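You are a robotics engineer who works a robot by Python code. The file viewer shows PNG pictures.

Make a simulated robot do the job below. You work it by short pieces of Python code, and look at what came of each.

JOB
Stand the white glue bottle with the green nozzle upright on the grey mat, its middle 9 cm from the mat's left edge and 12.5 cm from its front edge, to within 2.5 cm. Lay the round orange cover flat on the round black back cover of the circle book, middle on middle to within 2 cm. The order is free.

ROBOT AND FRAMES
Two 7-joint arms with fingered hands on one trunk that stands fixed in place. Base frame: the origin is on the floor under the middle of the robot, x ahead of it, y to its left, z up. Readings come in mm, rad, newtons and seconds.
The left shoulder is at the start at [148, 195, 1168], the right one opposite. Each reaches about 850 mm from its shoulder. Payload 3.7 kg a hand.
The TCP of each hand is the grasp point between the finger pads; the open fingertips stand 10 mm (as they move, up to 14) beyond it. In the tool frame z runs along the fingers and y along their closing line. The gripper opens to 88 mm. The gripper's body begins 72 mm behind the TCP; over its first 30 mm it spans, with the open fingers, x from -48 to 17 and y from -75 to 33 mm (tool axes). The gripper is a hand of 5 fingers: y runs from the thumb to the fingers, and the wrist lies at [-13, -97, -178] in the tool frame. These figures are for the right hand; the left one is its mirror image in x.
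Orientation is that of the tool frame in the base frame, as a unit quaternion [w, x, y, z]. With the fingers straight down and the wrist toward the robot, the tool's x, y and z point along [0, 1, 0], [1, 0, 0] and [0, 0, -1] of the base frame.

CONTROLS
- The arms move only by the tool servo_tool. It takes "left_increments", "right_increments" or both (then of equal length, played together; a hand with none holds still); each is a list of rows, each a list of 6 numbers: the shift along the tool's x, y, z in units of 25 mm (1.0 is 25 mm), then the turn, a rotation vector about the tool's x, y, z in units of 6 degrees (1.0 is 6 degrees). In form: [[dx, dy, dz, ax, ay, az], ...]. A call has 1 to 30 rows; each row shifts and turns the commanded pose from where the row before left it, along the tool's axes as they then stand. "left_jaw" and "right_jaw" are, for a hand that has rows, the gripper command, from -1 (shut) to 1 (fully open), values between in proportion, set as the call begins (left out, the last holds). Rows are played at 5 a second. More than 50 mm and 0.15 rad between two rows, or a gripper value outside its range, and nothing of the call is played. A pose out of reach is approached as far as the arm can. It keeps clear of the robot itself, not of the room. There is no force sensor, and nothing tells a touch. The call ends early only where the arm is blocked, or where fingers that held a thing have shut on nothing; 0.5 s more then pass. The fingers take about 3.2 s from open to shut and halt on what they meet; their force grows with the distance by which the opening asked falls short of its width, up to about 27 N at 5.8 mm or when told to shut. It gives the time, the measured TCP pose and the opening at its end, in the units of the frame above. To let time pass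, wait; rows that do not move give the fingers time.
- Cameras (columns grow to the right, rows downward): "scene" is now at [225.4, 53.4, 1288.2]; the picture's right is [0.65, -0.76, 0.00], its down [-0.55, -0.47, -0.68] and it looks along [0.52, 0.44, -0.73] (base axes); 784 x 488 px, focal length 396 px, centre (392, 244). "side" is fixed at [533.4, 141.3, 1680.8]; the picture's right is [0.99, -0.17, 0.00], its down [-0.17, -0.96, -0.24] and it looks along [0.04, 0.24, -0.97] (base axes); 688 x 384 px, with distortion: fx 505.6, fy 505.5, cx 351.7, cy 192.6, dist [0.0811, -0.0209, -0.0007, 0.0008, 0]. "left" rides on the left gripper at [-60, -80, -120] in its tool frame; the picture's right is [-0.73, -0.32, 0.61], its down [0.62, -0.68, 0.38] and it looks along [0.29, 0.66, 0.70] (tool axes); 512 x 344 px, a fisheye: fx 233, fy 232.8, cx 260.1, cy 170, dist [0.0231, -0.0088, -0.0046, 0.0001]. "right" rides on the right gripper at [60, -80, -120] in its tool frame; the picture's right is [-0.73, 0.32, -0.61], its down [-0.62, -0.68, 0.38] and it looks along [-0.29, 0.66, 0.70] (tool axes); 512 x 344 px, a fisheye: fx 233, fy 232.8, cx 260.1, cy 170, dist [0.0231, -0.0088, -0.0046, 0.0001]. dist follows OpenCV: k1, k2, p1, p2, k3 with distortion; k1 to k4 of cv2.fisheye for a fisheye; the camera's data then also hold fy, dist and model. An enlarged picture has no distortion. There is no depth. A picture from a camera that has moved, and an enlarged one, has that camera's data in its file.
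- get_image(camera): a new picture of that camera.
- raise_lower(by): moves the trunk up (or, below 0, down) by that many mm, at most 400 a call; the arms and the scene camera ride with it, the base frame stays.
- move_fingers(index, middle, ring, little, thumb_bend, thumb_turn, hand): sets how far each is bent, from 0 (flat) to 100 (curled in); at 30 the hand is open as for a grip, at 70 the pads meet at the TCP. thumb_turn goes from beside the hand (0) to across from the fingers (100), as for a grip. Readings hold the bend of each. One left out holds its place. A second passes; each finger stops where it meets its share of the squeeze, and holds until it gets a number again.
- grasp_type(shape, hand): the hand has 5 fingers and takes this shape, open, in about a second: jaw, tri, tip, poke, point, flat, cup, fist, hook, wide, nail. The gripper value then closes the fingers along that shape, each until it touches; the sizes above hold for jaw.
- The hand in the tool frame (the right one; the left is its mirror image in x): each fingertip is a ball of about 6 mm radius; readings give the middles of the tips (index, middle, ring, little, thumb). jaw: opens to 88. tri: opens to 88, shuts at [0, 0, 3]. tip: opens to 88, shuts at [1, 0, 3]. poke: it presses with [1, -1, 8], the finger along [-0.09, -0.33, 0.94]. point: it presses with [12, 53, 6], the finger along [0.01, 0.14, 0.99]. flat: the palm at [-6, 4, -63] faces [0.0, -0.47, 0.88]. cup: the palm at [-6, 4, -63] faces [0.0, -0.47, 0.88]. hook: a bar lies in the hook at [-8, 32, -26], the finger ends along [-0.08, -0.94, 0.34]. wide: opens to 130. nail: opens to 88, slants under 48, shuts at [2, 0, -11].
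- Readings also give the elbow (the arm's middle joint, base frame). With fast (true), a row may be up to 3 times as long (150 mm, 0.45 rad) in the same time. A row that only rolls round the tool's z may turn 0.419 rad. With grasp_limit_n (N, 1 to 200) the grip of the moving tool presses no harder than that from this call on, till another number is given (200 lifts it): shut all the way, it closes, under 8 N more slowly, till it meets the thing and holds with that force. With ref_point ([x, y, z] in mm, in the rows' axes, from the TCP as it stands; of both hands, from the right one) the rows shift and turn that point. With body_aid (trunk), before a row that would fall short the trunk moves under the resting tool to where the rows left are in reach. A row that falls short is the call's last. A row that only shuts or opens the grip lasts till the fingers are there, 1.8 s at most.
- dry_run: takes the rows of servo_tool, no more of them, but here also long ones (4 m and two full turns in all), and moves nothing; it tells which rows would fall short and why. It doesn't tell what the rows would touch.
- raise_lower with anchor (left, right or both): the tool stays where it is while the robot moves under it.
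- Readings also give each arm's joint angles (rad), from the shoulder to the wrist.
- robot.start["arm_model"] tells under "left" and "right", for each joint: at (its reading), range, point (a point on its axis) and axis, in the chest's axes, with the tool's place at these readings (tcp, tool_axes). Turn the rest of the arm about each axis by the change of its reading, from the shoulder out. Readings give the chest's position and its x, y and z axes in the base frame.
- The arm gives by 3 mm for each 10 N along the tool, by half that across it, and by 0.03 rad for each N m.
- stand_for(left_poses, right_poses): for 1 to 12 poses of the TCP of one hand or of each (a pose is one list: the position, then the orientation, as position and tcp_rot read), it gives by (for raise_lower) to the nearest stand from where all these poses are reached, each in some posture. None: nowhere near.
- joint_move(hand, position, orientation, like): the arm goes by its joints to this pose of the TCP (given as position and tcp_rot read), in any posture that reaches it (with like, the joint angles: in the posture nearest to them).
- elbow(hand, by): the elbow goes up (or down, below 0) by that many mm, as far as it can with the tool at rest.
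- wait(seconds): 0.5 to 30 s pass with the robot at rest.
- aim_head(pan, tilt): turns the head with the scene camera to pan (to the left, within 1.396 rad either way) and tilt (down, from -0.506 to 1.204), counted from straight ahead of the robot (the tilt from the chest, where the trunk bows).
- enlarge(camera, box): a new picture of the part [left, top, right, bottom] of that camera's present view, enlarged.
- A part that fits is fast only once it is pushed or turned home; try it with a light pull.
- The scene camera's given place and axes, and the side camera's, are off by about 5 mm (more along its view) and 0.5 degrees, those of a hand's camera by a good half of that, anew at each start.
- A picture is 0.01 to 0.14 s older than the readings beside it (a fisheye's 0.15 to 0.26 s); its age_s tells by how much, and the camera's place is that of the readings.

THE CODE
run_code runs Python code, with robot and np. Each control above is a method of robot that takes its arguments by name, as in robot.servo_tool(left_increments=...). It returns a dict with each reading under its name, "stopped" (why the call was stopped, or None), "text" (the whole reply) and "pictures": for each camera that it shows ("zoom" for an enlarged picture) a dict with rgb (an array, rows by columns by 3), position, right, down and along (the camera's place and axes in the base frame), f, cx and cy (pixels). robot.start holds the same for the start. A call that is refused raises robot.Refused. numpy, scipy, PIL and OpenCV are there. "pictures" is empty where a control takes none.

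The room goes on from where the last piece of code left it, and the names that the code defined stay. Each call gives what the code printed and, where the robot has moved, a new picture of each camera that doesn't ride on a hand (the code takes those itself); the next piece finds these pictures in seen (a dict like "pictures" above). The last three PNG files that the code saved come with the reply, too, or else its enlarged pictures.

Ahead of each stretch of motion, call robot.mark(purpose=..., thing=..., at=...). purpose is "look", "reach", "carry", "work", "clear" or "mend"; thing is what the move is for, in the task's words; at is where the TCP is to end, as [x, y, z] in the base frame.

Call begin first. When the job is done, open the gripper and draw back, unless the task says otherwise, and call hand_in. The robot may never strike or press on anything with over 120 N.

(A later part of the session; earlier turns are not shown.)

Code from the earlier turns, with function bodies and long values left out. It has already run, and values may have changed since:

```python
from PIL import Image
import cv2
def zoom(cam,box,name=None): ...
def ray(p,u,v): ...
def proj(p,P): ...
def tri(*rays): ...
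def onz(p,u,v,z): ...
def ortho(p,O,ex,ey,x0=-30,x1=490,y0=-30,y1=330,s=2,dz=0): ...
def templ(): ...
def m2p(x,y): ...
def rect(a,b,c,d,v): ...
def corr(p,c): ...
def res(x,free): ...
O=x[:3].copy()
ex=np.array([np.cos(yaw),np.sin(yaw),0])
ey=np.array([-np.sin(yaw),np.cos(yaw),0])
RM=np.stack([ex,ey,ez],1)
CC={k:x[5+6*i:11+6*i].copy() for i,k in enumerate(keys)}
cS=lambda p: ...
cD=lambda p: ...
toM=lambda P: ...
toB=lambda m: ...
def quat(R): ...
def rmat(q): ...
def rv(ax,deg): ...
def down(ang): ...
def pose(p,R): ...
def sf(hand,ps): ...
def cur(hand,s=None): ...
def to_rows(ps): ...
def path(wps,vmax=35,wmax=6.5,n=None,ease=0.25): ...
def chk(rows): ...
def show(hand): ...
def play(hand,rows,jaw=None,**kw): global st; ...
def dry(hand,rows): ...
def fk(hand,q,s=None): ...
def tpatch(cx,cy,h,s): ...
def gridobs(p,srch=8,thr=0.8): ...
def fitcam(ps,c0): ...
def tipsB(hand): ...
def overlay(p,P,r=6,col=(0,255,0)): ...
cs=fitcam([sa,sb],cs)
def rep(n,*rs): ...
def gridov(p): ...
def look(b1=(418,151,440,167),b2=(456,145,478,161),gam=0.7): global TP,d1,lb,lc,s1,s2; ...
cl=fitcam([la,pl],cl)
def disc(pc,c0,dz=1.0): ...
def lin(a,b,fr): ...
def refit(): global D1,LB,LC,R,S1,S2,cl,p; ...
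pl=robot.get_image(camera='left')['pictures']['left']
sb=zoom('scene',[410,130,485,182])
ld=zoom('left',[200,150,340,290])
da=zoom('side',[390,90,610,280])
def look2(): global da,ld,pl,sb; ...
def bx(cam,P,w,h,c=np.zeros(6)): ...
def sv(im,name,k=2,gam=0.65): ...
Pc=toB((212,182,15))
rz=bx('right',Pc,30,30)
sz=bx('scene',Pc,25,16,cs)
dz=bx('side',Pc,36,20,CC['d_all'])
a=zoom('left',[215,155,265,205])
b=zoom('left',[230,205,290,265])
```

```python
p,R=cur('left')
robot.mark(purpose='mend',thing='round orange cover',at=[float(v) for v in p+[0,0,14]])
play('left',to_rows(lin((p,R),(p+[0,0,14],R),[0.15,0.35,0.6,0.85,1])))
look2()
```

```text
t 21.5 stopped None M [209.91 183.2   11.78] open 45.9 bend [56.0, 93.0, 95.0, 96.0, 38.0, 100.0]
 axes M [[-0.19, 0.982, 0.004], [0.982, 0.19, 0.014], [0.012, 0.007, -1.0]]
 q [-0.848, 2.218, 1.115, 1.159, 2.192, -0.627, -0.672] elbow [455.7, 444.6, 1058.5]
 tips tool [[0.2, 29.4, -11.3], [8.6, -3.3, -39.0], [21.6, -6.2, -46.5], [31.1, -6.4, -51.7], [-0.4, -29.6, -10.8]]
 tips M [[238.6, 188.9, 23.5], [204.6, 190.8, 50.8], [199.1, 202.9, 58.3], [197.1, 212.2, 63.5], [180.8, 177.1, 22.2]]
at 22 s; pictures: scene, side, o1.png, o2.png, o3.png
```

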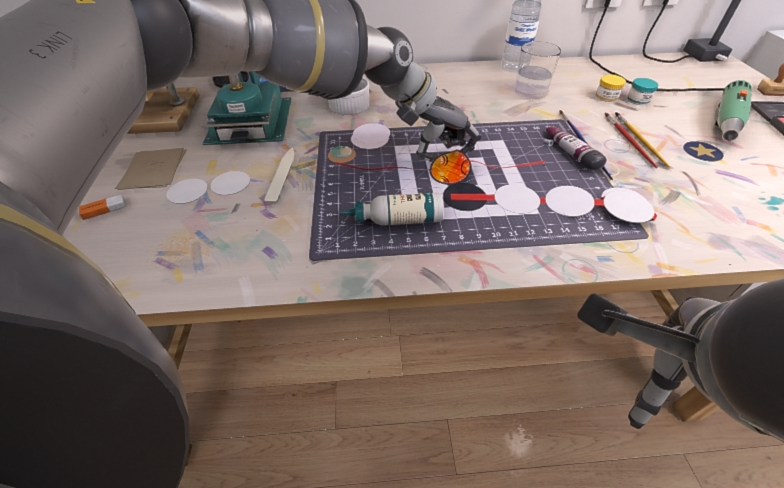

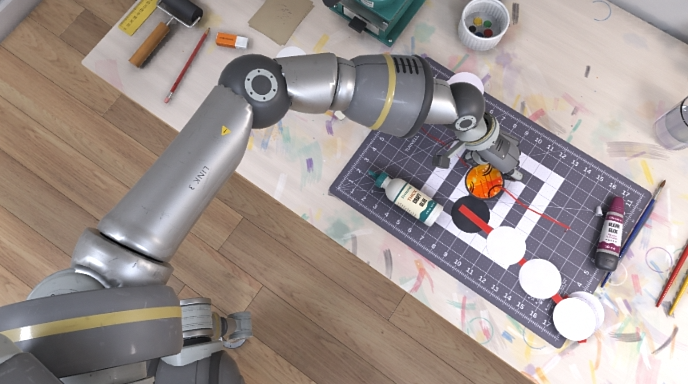

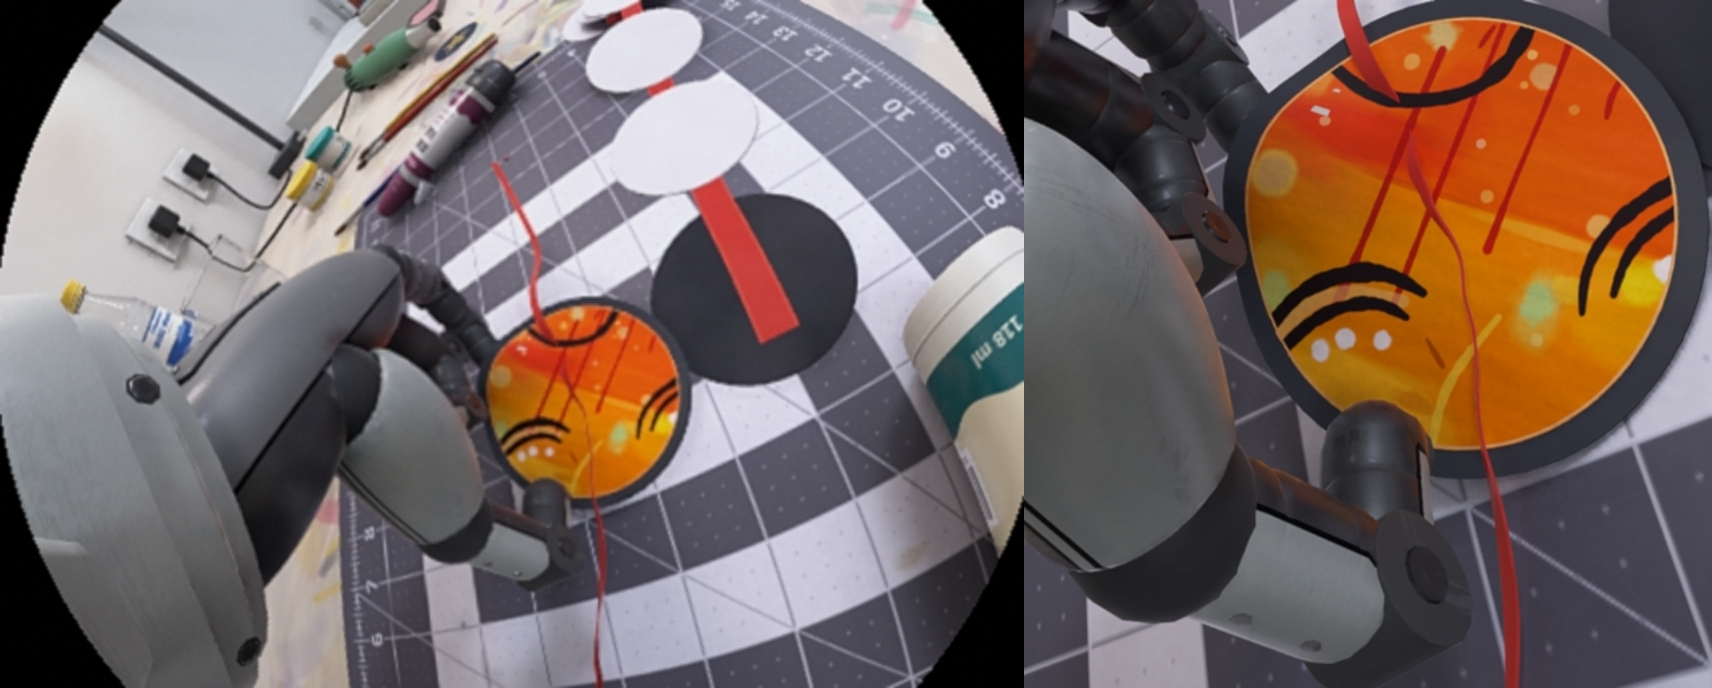

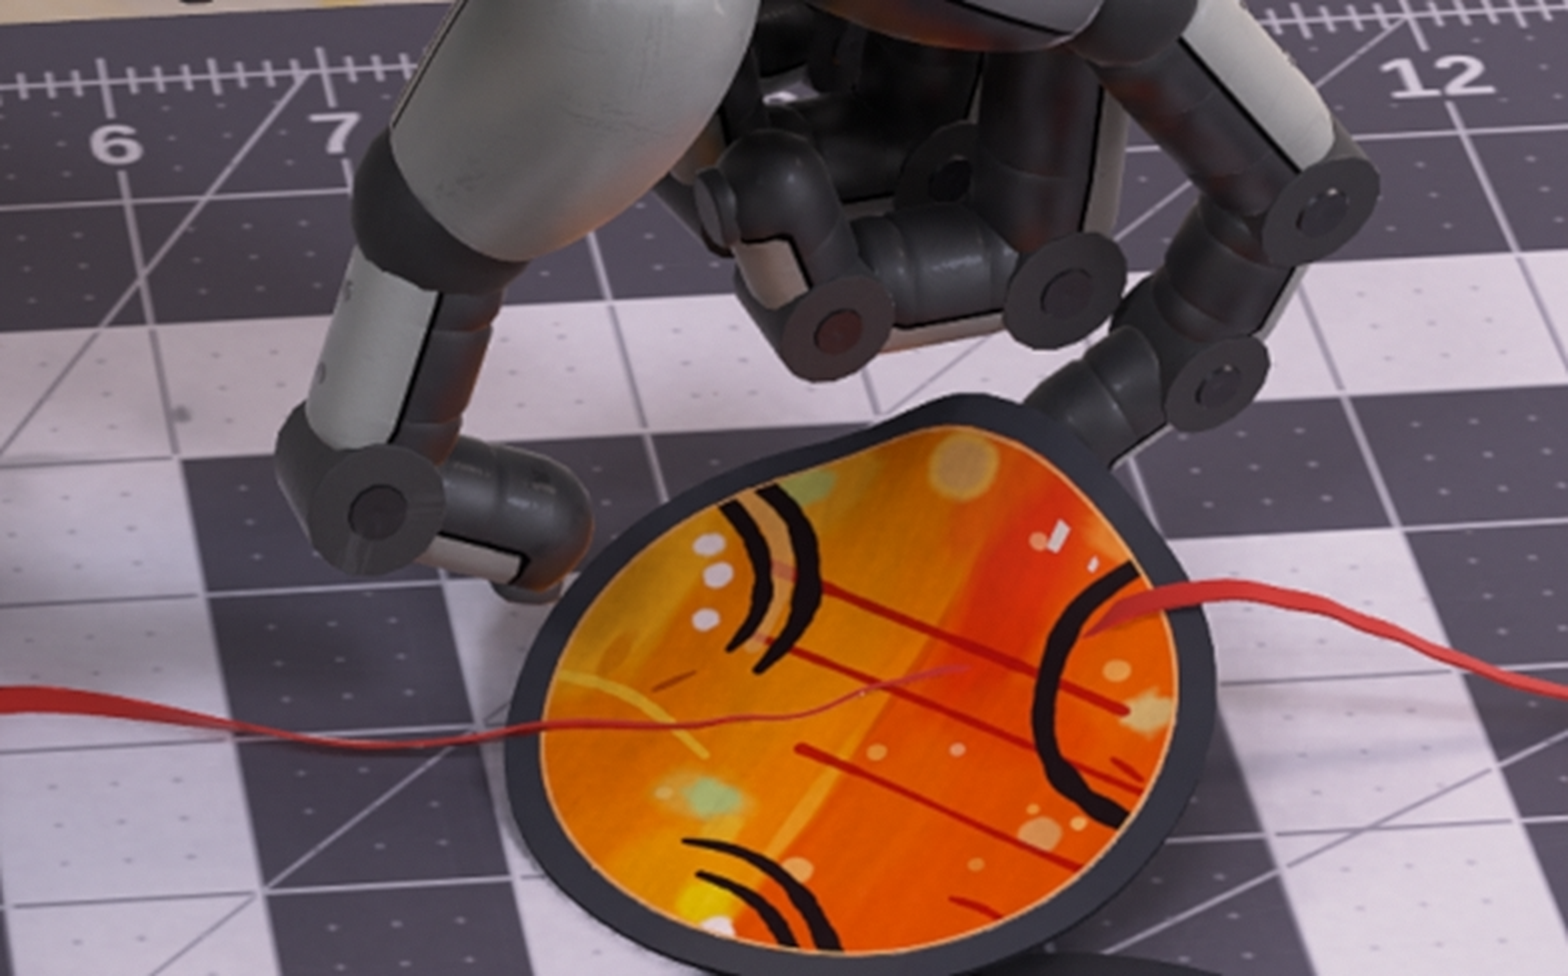

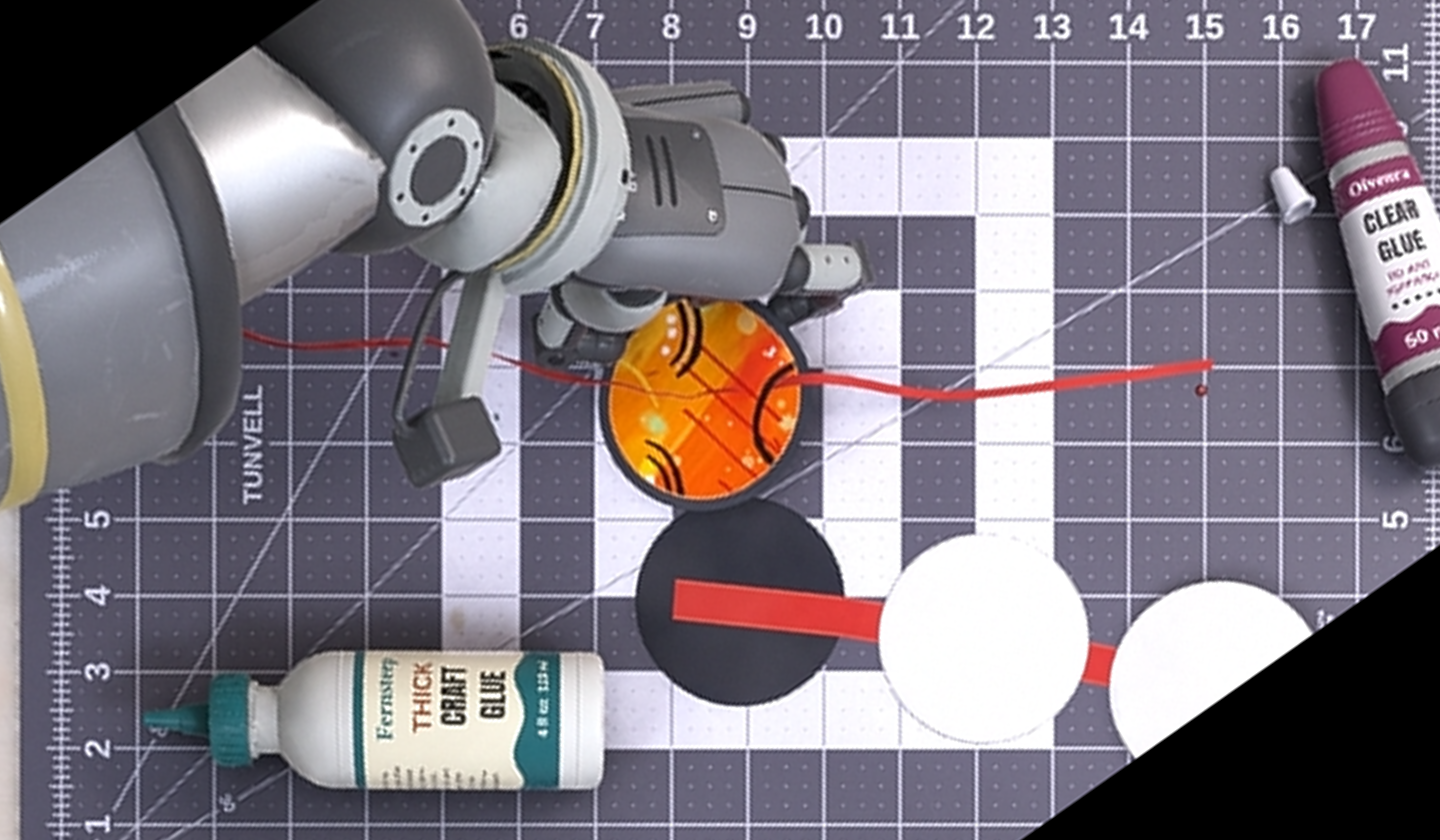

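```python
Pc=toB((214,160,8))
sz=bx('scene',Pc,36,22,cs);sv(sz['rgb'],'o2.png')
dz=bx('side',Pc,45,25,CC['d_all']);sv(dz['rgb'],'o3.png')
a=zoom('left',[235,145,305,215]);b=zoom('left',[315,150,365,225]);sv(np.hstack([a['rgb'],b['rgb']]),'o1.png',1.5,0.55)
```

```text
at 22 s; pictures: o2.png, o3.png, o1.png
```

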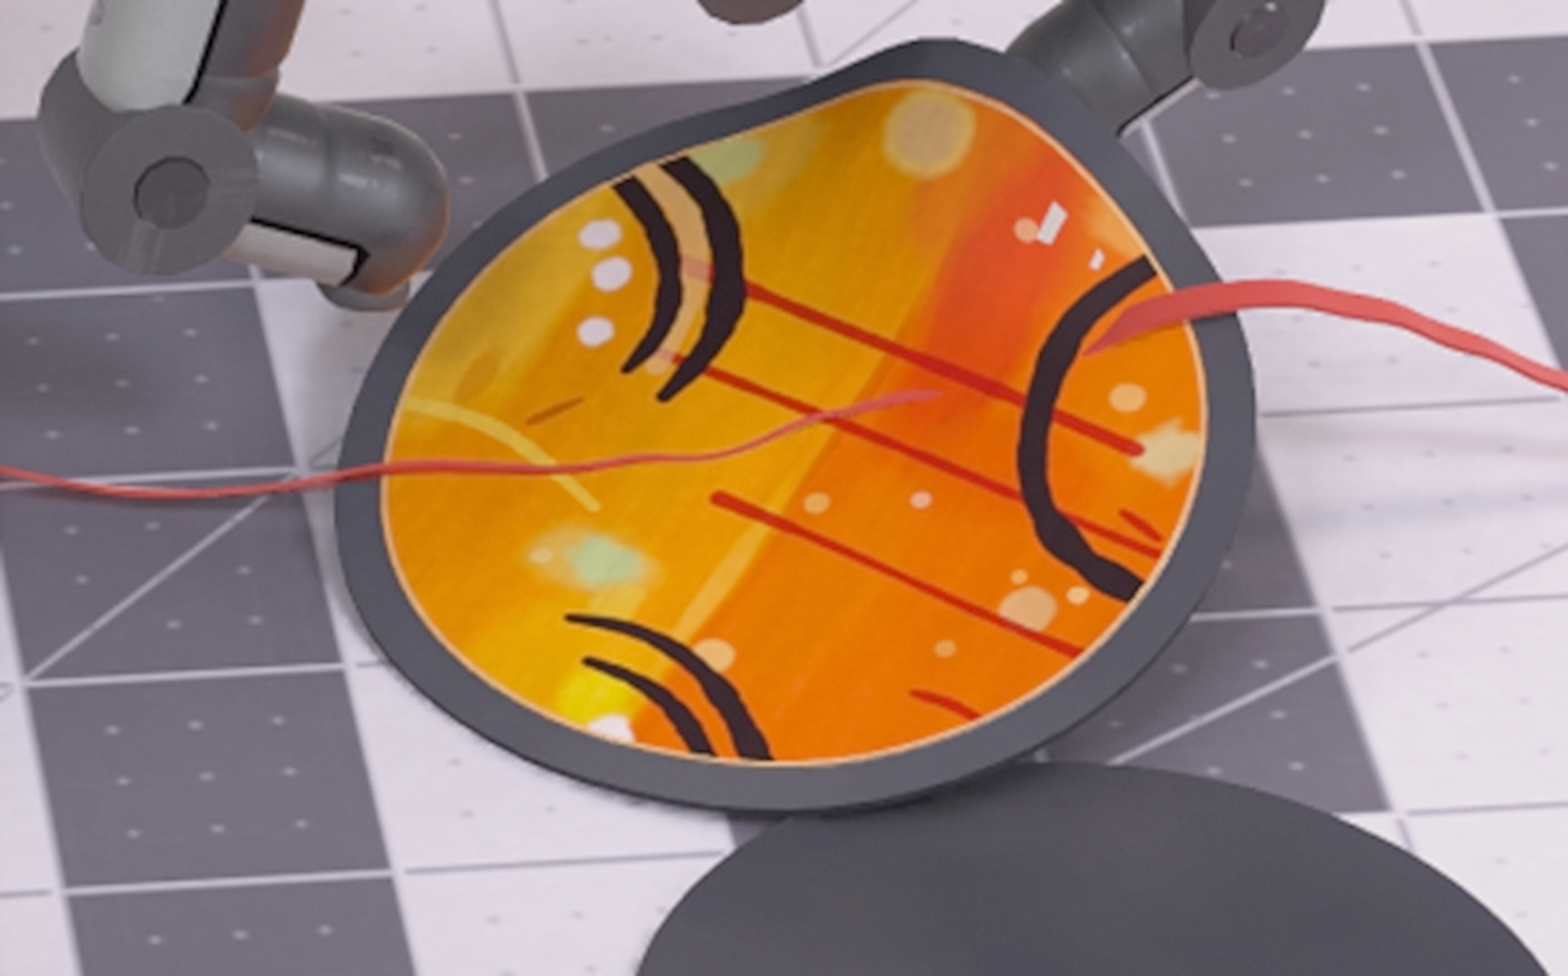

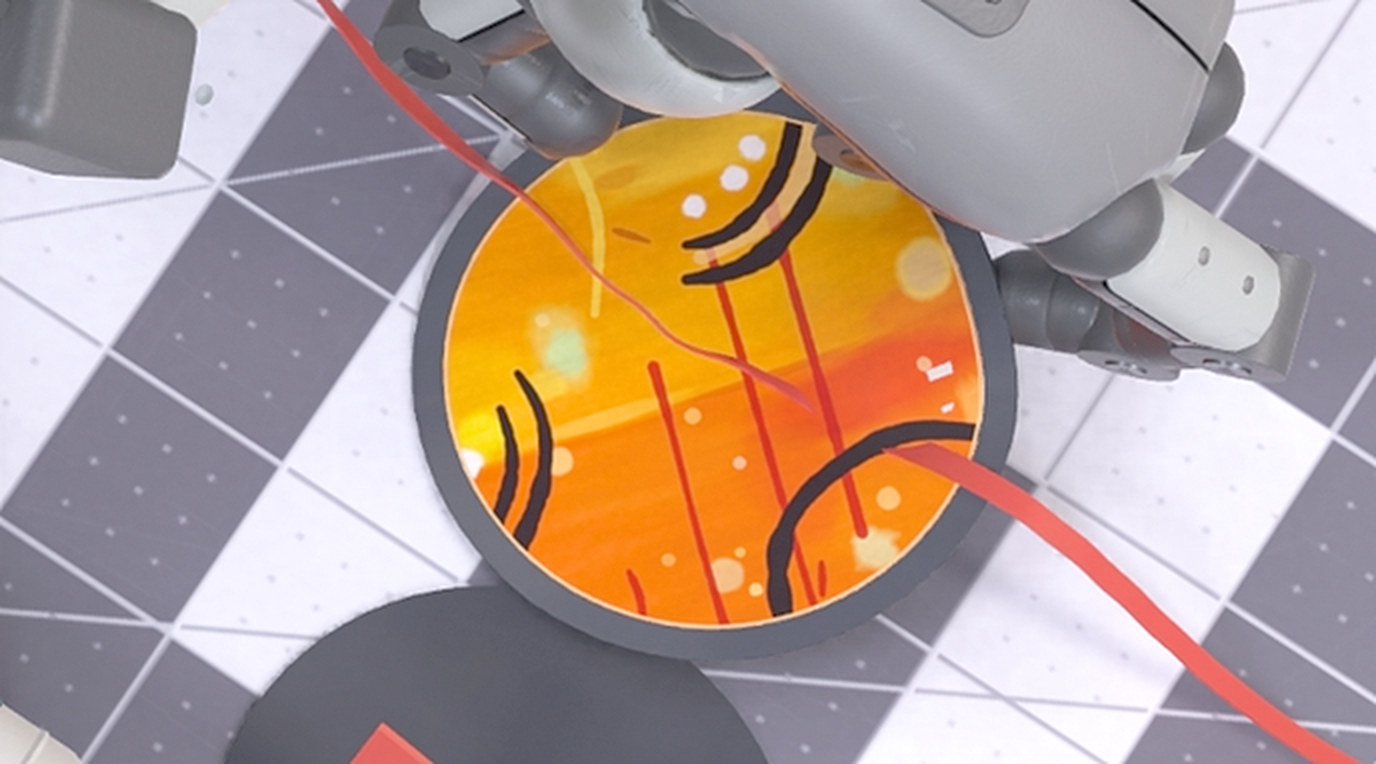

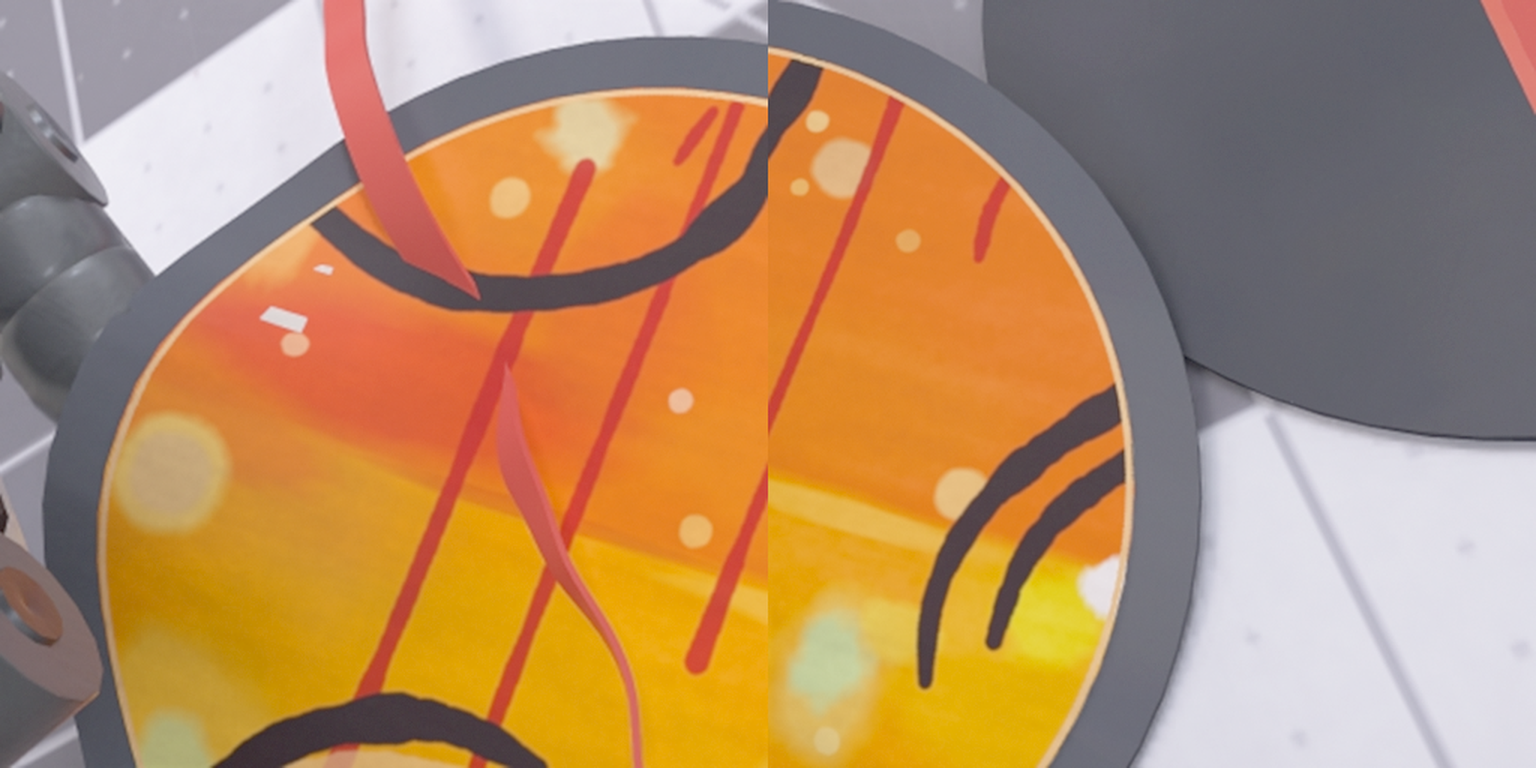

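```python
SZ=corr(sz,cs);DZ=cD(dz);p,R=cur('left')
h=lambda u:(u[0]/2-0.25,u[1]/2-0.25)
for n,a,b in [('dot1',(600,234),(751,147)),('dot3',(595,331),(693,206)),('big',(929,132),(922,267)),('line end',(716,497),(654,366)),('sm',(920,500),(739,462)),('sm2',(816,503),(692,415)),('m',(1027,607),(727,574)),('m2',(1127,397),(888,497)),('m3',(716,656),(562,461)),('m4',(945,648),(668,560)),('m5',(1026,229),(923,363)),('redend',(1140,449),(863,535)),('arc',(567,617),(518,372)),('yel',(597,508),(595,316)),('ribL',(940,394),(811,407)),('ribR',(1085,353),(885,449))]:
    rep(n,ray(SZ,*h(a)),ray(DZ,*h(b)))
```

```text
dot1 [203.   188.65  12.74] tool [ 6.67 -5.74 -1.01] [0.2 0.2]
dot3 [201.29 179.33  10.19] tool [-2.16 -9.22  1.46] [0.2 0.2]
big [226.8  182.91  24.54] tool [ -3.44  16.7  -12.55] [0.1 0.1]
line end [208.01 160.7    7.4 ] tool [-21.75  -6.21   4.21] [0.4 0.4]
sm [222.55 155.45   9.96] tool [-29.65   7.11   1.8 ] [0.3 0.3]
sm2 [215.01 157.66   8.59] tool [-26.05   0.11   3.09] [0.2 0.2]
m [228.69 143.45   8.37] tool [-42.6   10.84   3.39] [0.3 0.3]
m2 [238.92 160.1   15.1 ] tool [-28.17  24.13  -3.1 ] [0.2 0.2]
m3 [205.53 145.51   3.85] tool [-36.2  -11.57   7.63] [0.2 0.2]
m4 [222.2  141.53   6.43] tool [-43.27   4.08   5.23] [0.3 0.3]
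m5 [233.22 174.29  21.06] tool [-13.14  21.31  -9.05] [0.2 0.2]
redend [238.99 154.81  14.06] tool [-33.39  23.18  -2.1 ] [0.3 0.3]
arc [195.25 152.1    3.29] tool [-27.78 -20.41   8.1 ] [0.3 0.3]
yel [199.08 162.54   5.64] tool [-18.25 -14.65   5.87] [0.3 0.3]
ribL [225.77 165.25  12.58] tool [-20.63  12.16  -0.72] [0.3 0.3]
ribR [235.87 164.26  16.51] tool [-23.5   21.95  -4.52] [0.2 0.2]
at 22 s; pictures: none, as the robot has not moved
```

```python
p,R=cur('left')
tg=p+RM@np.array([5,-14,0.5])
robot.mark(purpose='carry',thing='round orange cover',at=[float(v) for v in tg])
play('left',to_rows(lin((p,R),(tg,R),[0.12,0.35,0.62,0.87,1])))
look2()
```

```text
t 22.8 stopped None M [216.35 168.56  11.58] open 45.9 bend [56.0, 93.0, 95.0, 96.0, 38.0, 100.0]
 axes M [[-0.192, 0.981, 0.002], [0.981, 0.192, 0.013], [0.012, 0.005, -1.0]]
 q [-0.822, 2.211, 1.08, 1.227, 2.15, -0.588, -0.602] elbow [452.7, 445.4, 1062.4]
 tips tool [[0.2, 29.4, -11.3], [8.6, -3.3, -39.0], [21.6, -6.2, -46.5], [31.1, -6.4, -51.7], [-0.4, -29.6, -10.8]]
 tips M [[245.0, 174.3, 23.3], [211.0, 176.2, 50.6], [205.6, 188.4, 58.1], [203.5, 197.6, 63.3], [187.2, 162.4, 22.0]]
at 23 s; pictures: scene, side, o1.png, o2.png, o3.png
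```

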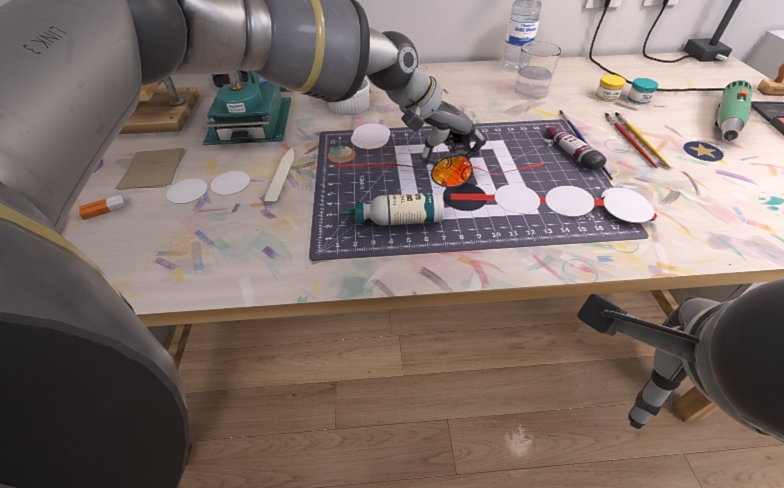

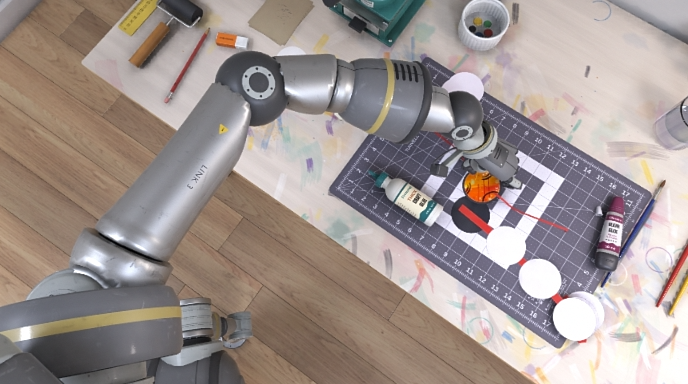

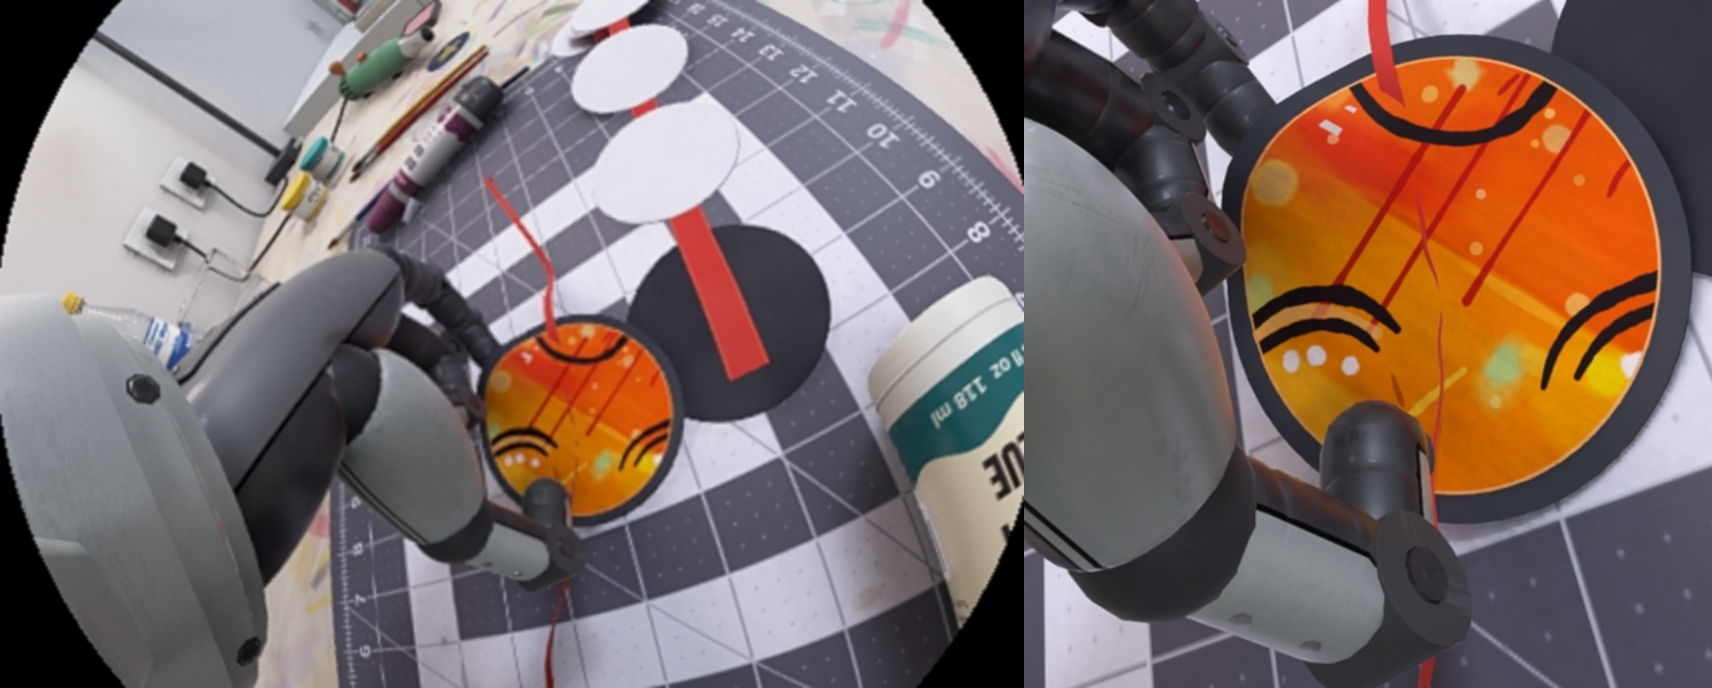

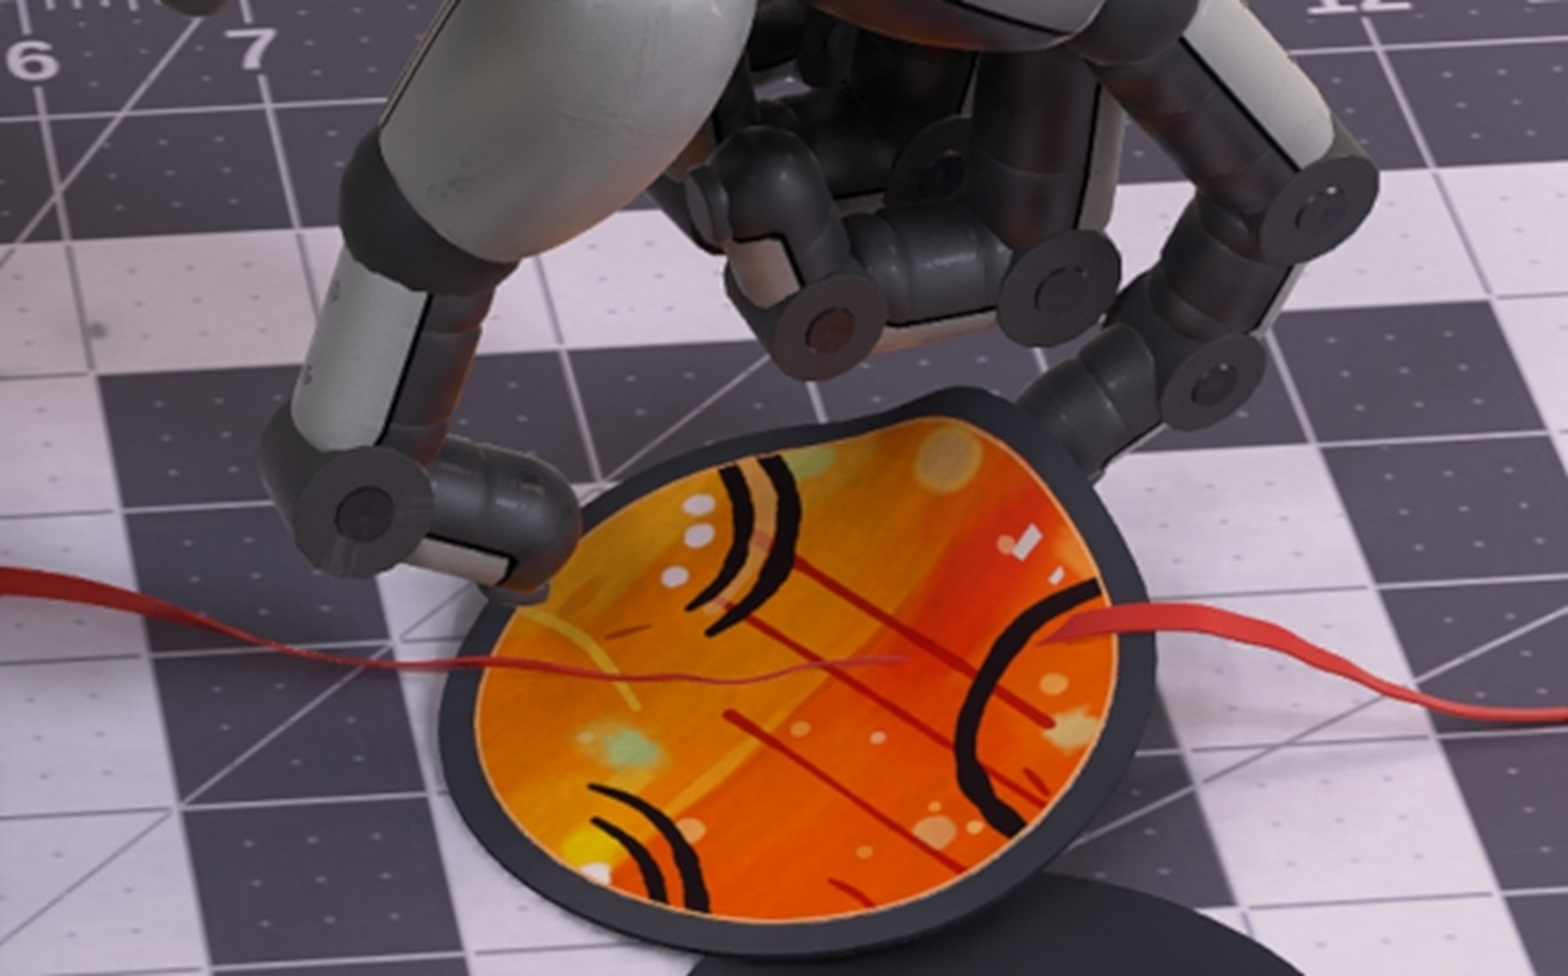

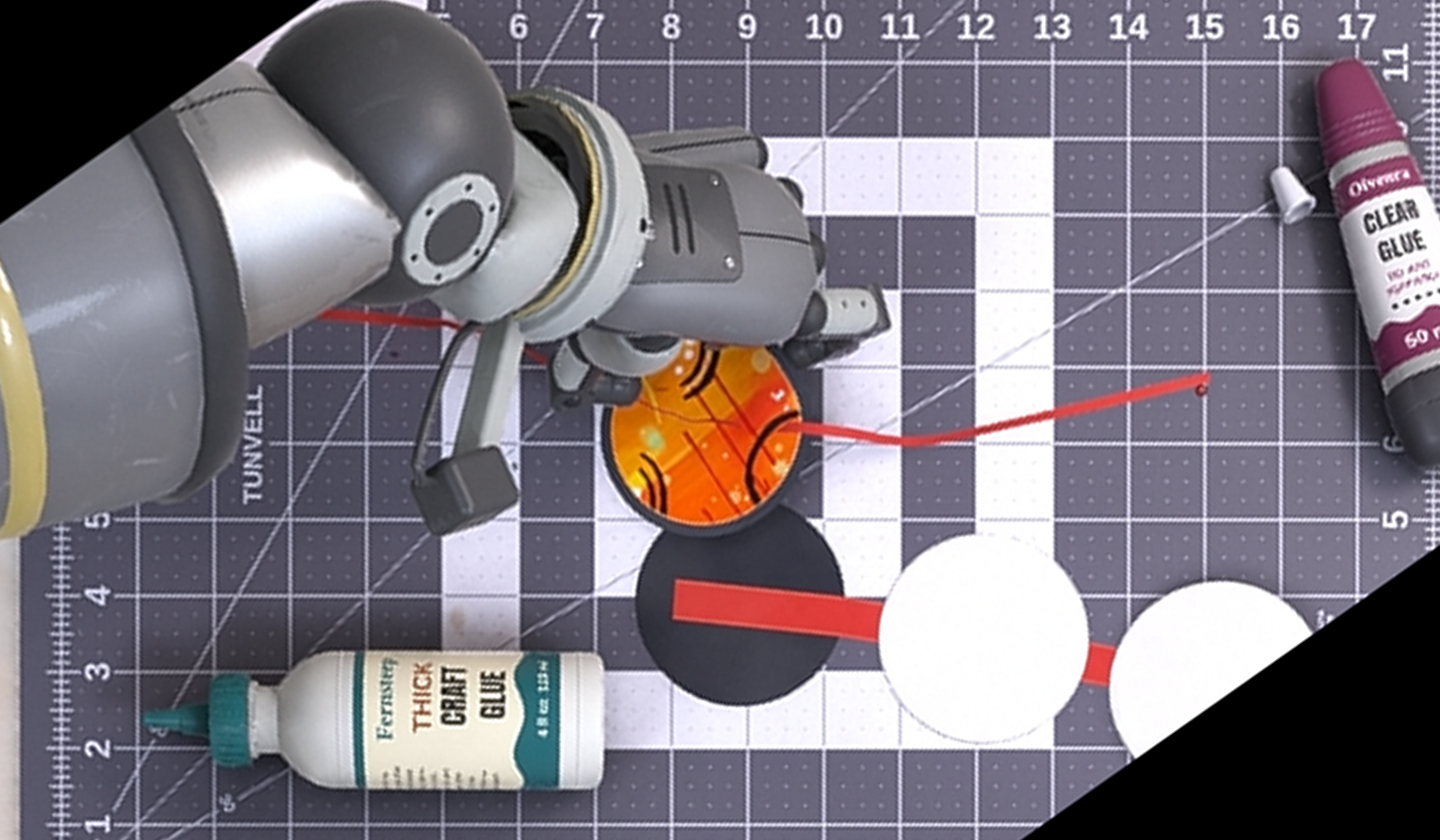

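```python
robot.mark(purpose='mend',thing='round orange cover',at=[float(v) for v in cur('left')[0]])
st=robot.grasp_type(shape='tip',hand='left');show('left')
look2()
```

```text
t 23.8 stopped None M [216.7  168.49  11.68] open 80.5 bend [32.0, 93.0, 95.0, 96.0, 34.0, 97.0]
 axes M [[-0.192, 0.981, 0.002], [0.981, 0.192, 0.013], [0.012, 0.005, -1.0]]
 q [-0.822, 2.213, 1.08, 1.225, 2.15, -0.588, -0.602] elbow [452.7, 445.4, 1062.4]
 tips tool [[-0.6, 47.3, 2.7], [8.6, -3.3, -39.0], [21.6, -6.2, -46.5], [31.1, -6.4, -51.7], [-1.2, -48.7, 2.0]]
 tips M [[263.3, 177.0, 9.6], [211.4, 176.1, 50.7], [205.9, 188.3, 58.2], [203.8, 197.5, 63.4], [169.2, 158.0, 9.1]]
at 24 s; pictures: scene, side, o1.png, o2.png, o3.png
```

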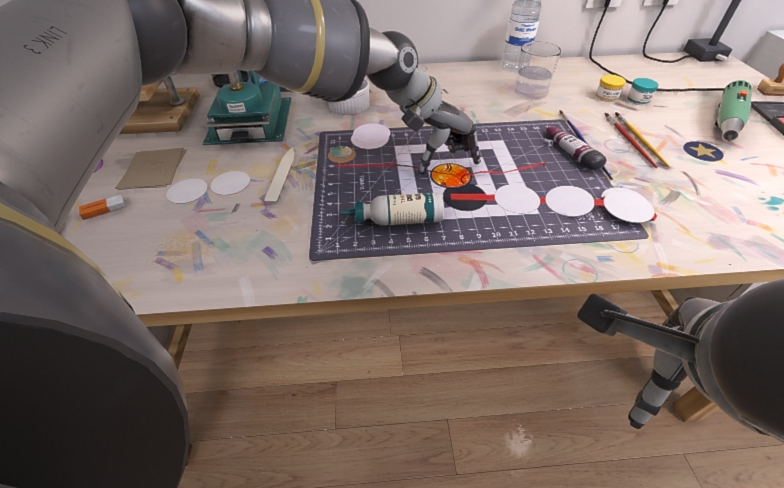

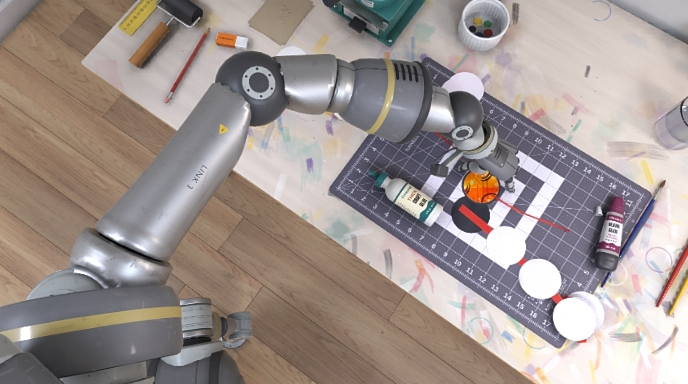

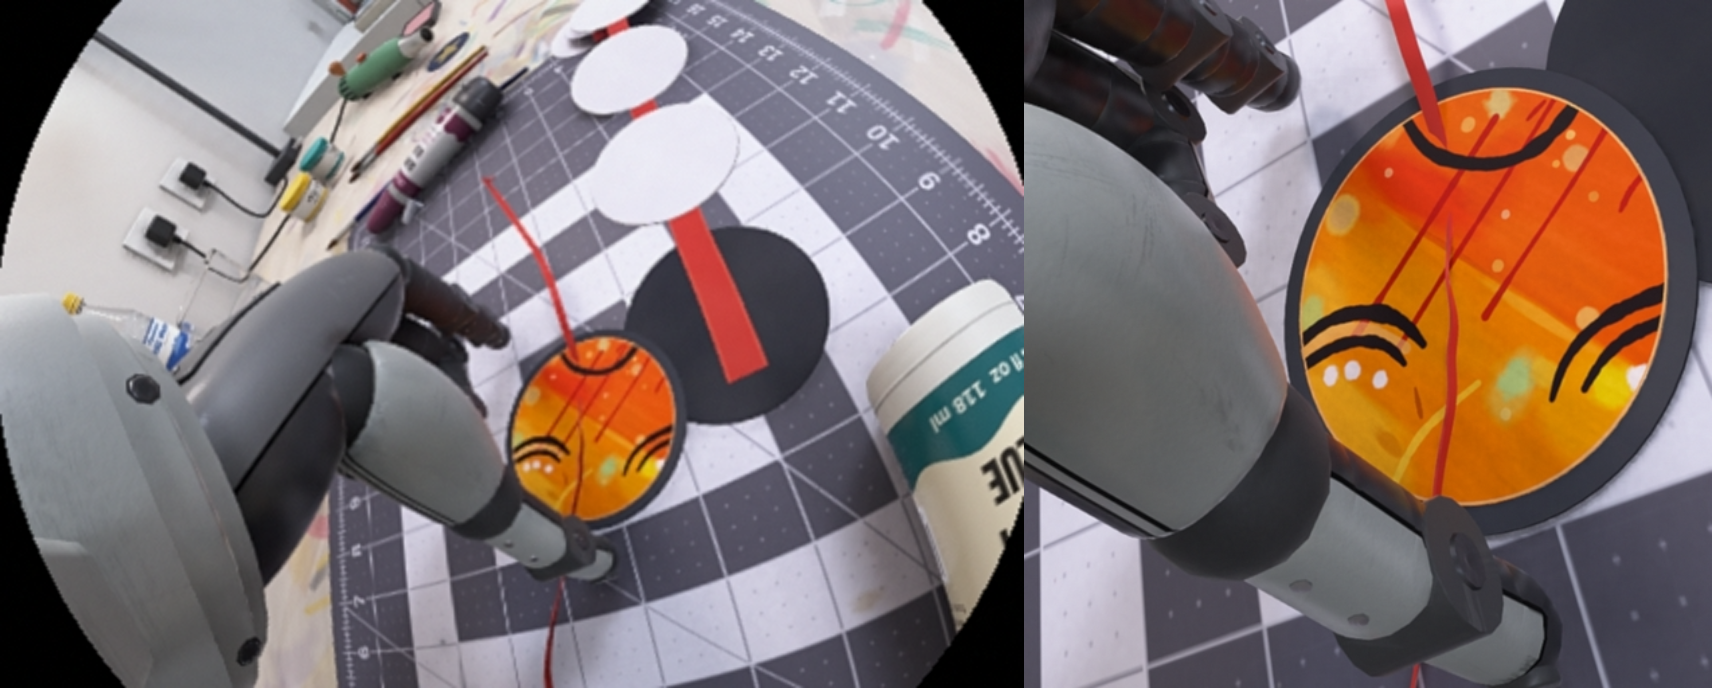

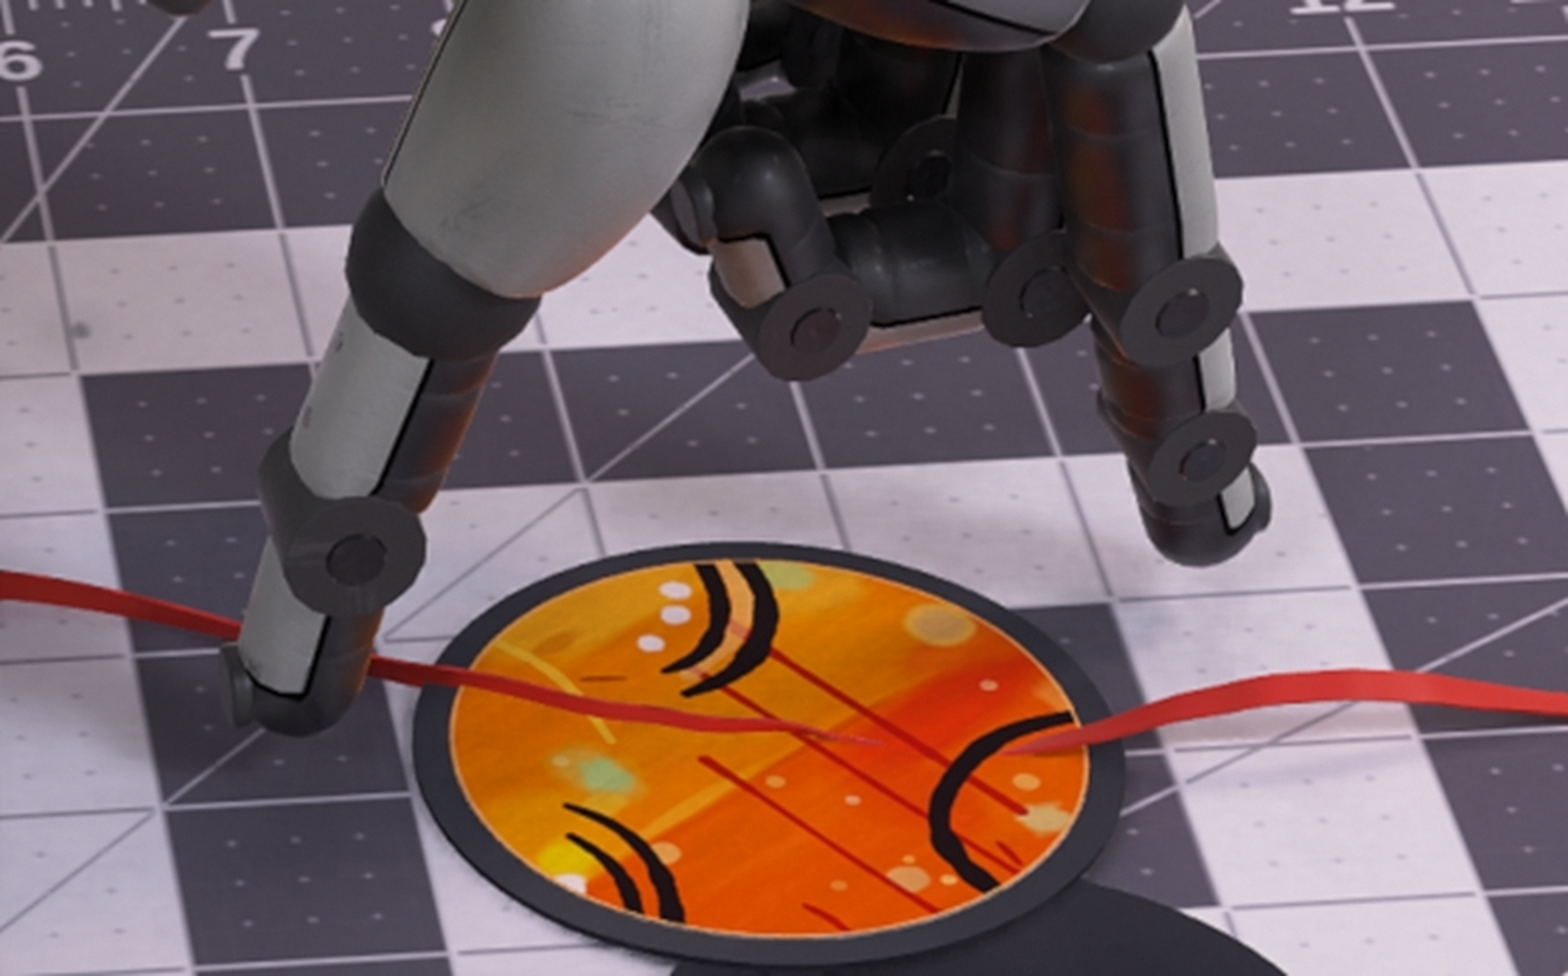

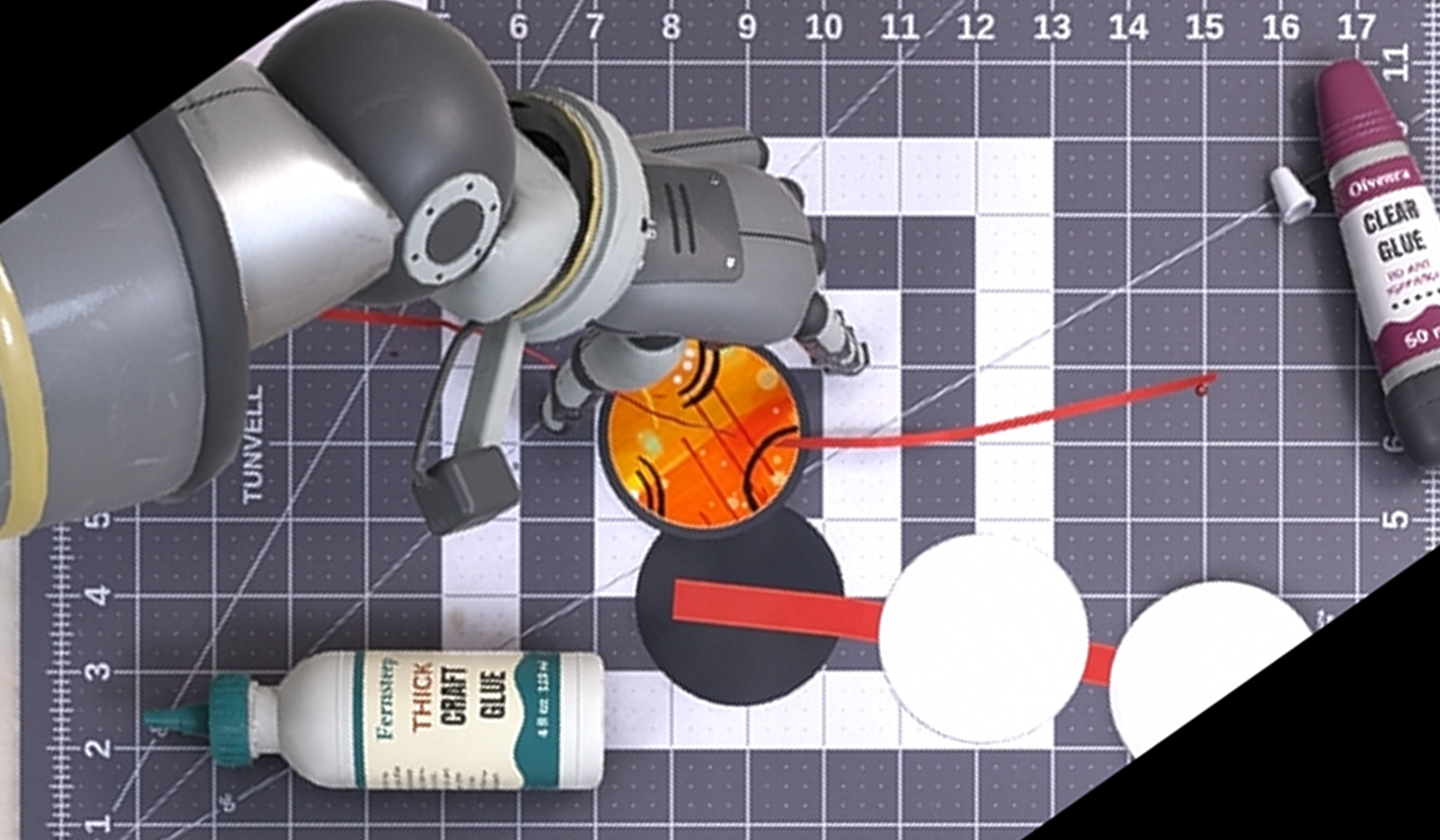

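```python
Pc=toB((228,158,3))
sz=bx('scene',Pc,50,30,cs);dz=bx('side',Pc,60,40,CC['d_all'])
pl=robot.get_image(camera='left')['pictures']['left'];la=zoom('left',[200,80,440,340]);cl=fitcam([la,pl],cl)
lz=zoom('left',[235,105,355,270])
SZ=corr(sz,cs);DZ=cD(dz);LZ=corr(lz,cl)
sv(np.vstack([ortho(c,O,ex,ey,140,320,112,198,7) for c in (DZ,SZ)]),'o1.png',1,0.8)
sv(ortho(LZ,O,ex,ey,140,320,112,198,7),'o2.png',1,0.8)
for dz_ in (1,2,3): print(dz_,[disc(c,(214.5,155.5),dz_)[0] for c in (DZ,SZ,LZ)])
sv(bx('scene',toB((232,154,2)),13,8,cs)['rgb'],'o3.png',1.5,0.9)
```

```text
n [36, 31] med px 0.15855576579879482 [ 0.65 -1.38  1.57] [-0.12  0.11  0.08]
1 [array([214.75, 155.31,  31.91]), array([214.2 , 155.53,  31.69]), array([214.06, 155.22,  31.89])]
2 [array([214.67, 154.98,  31.87]), array([213.85, 154.14,  31.66]), array([213.54, 154.76,  31.65])]
3 [array([214.6 , 154.62,  31.83]), array([213.49, 152.81,  31.58]), array([213.05, 154.3 ,  31.4 ])]
at 29 s; pictures: o1.png, o2.png, o3.png
```

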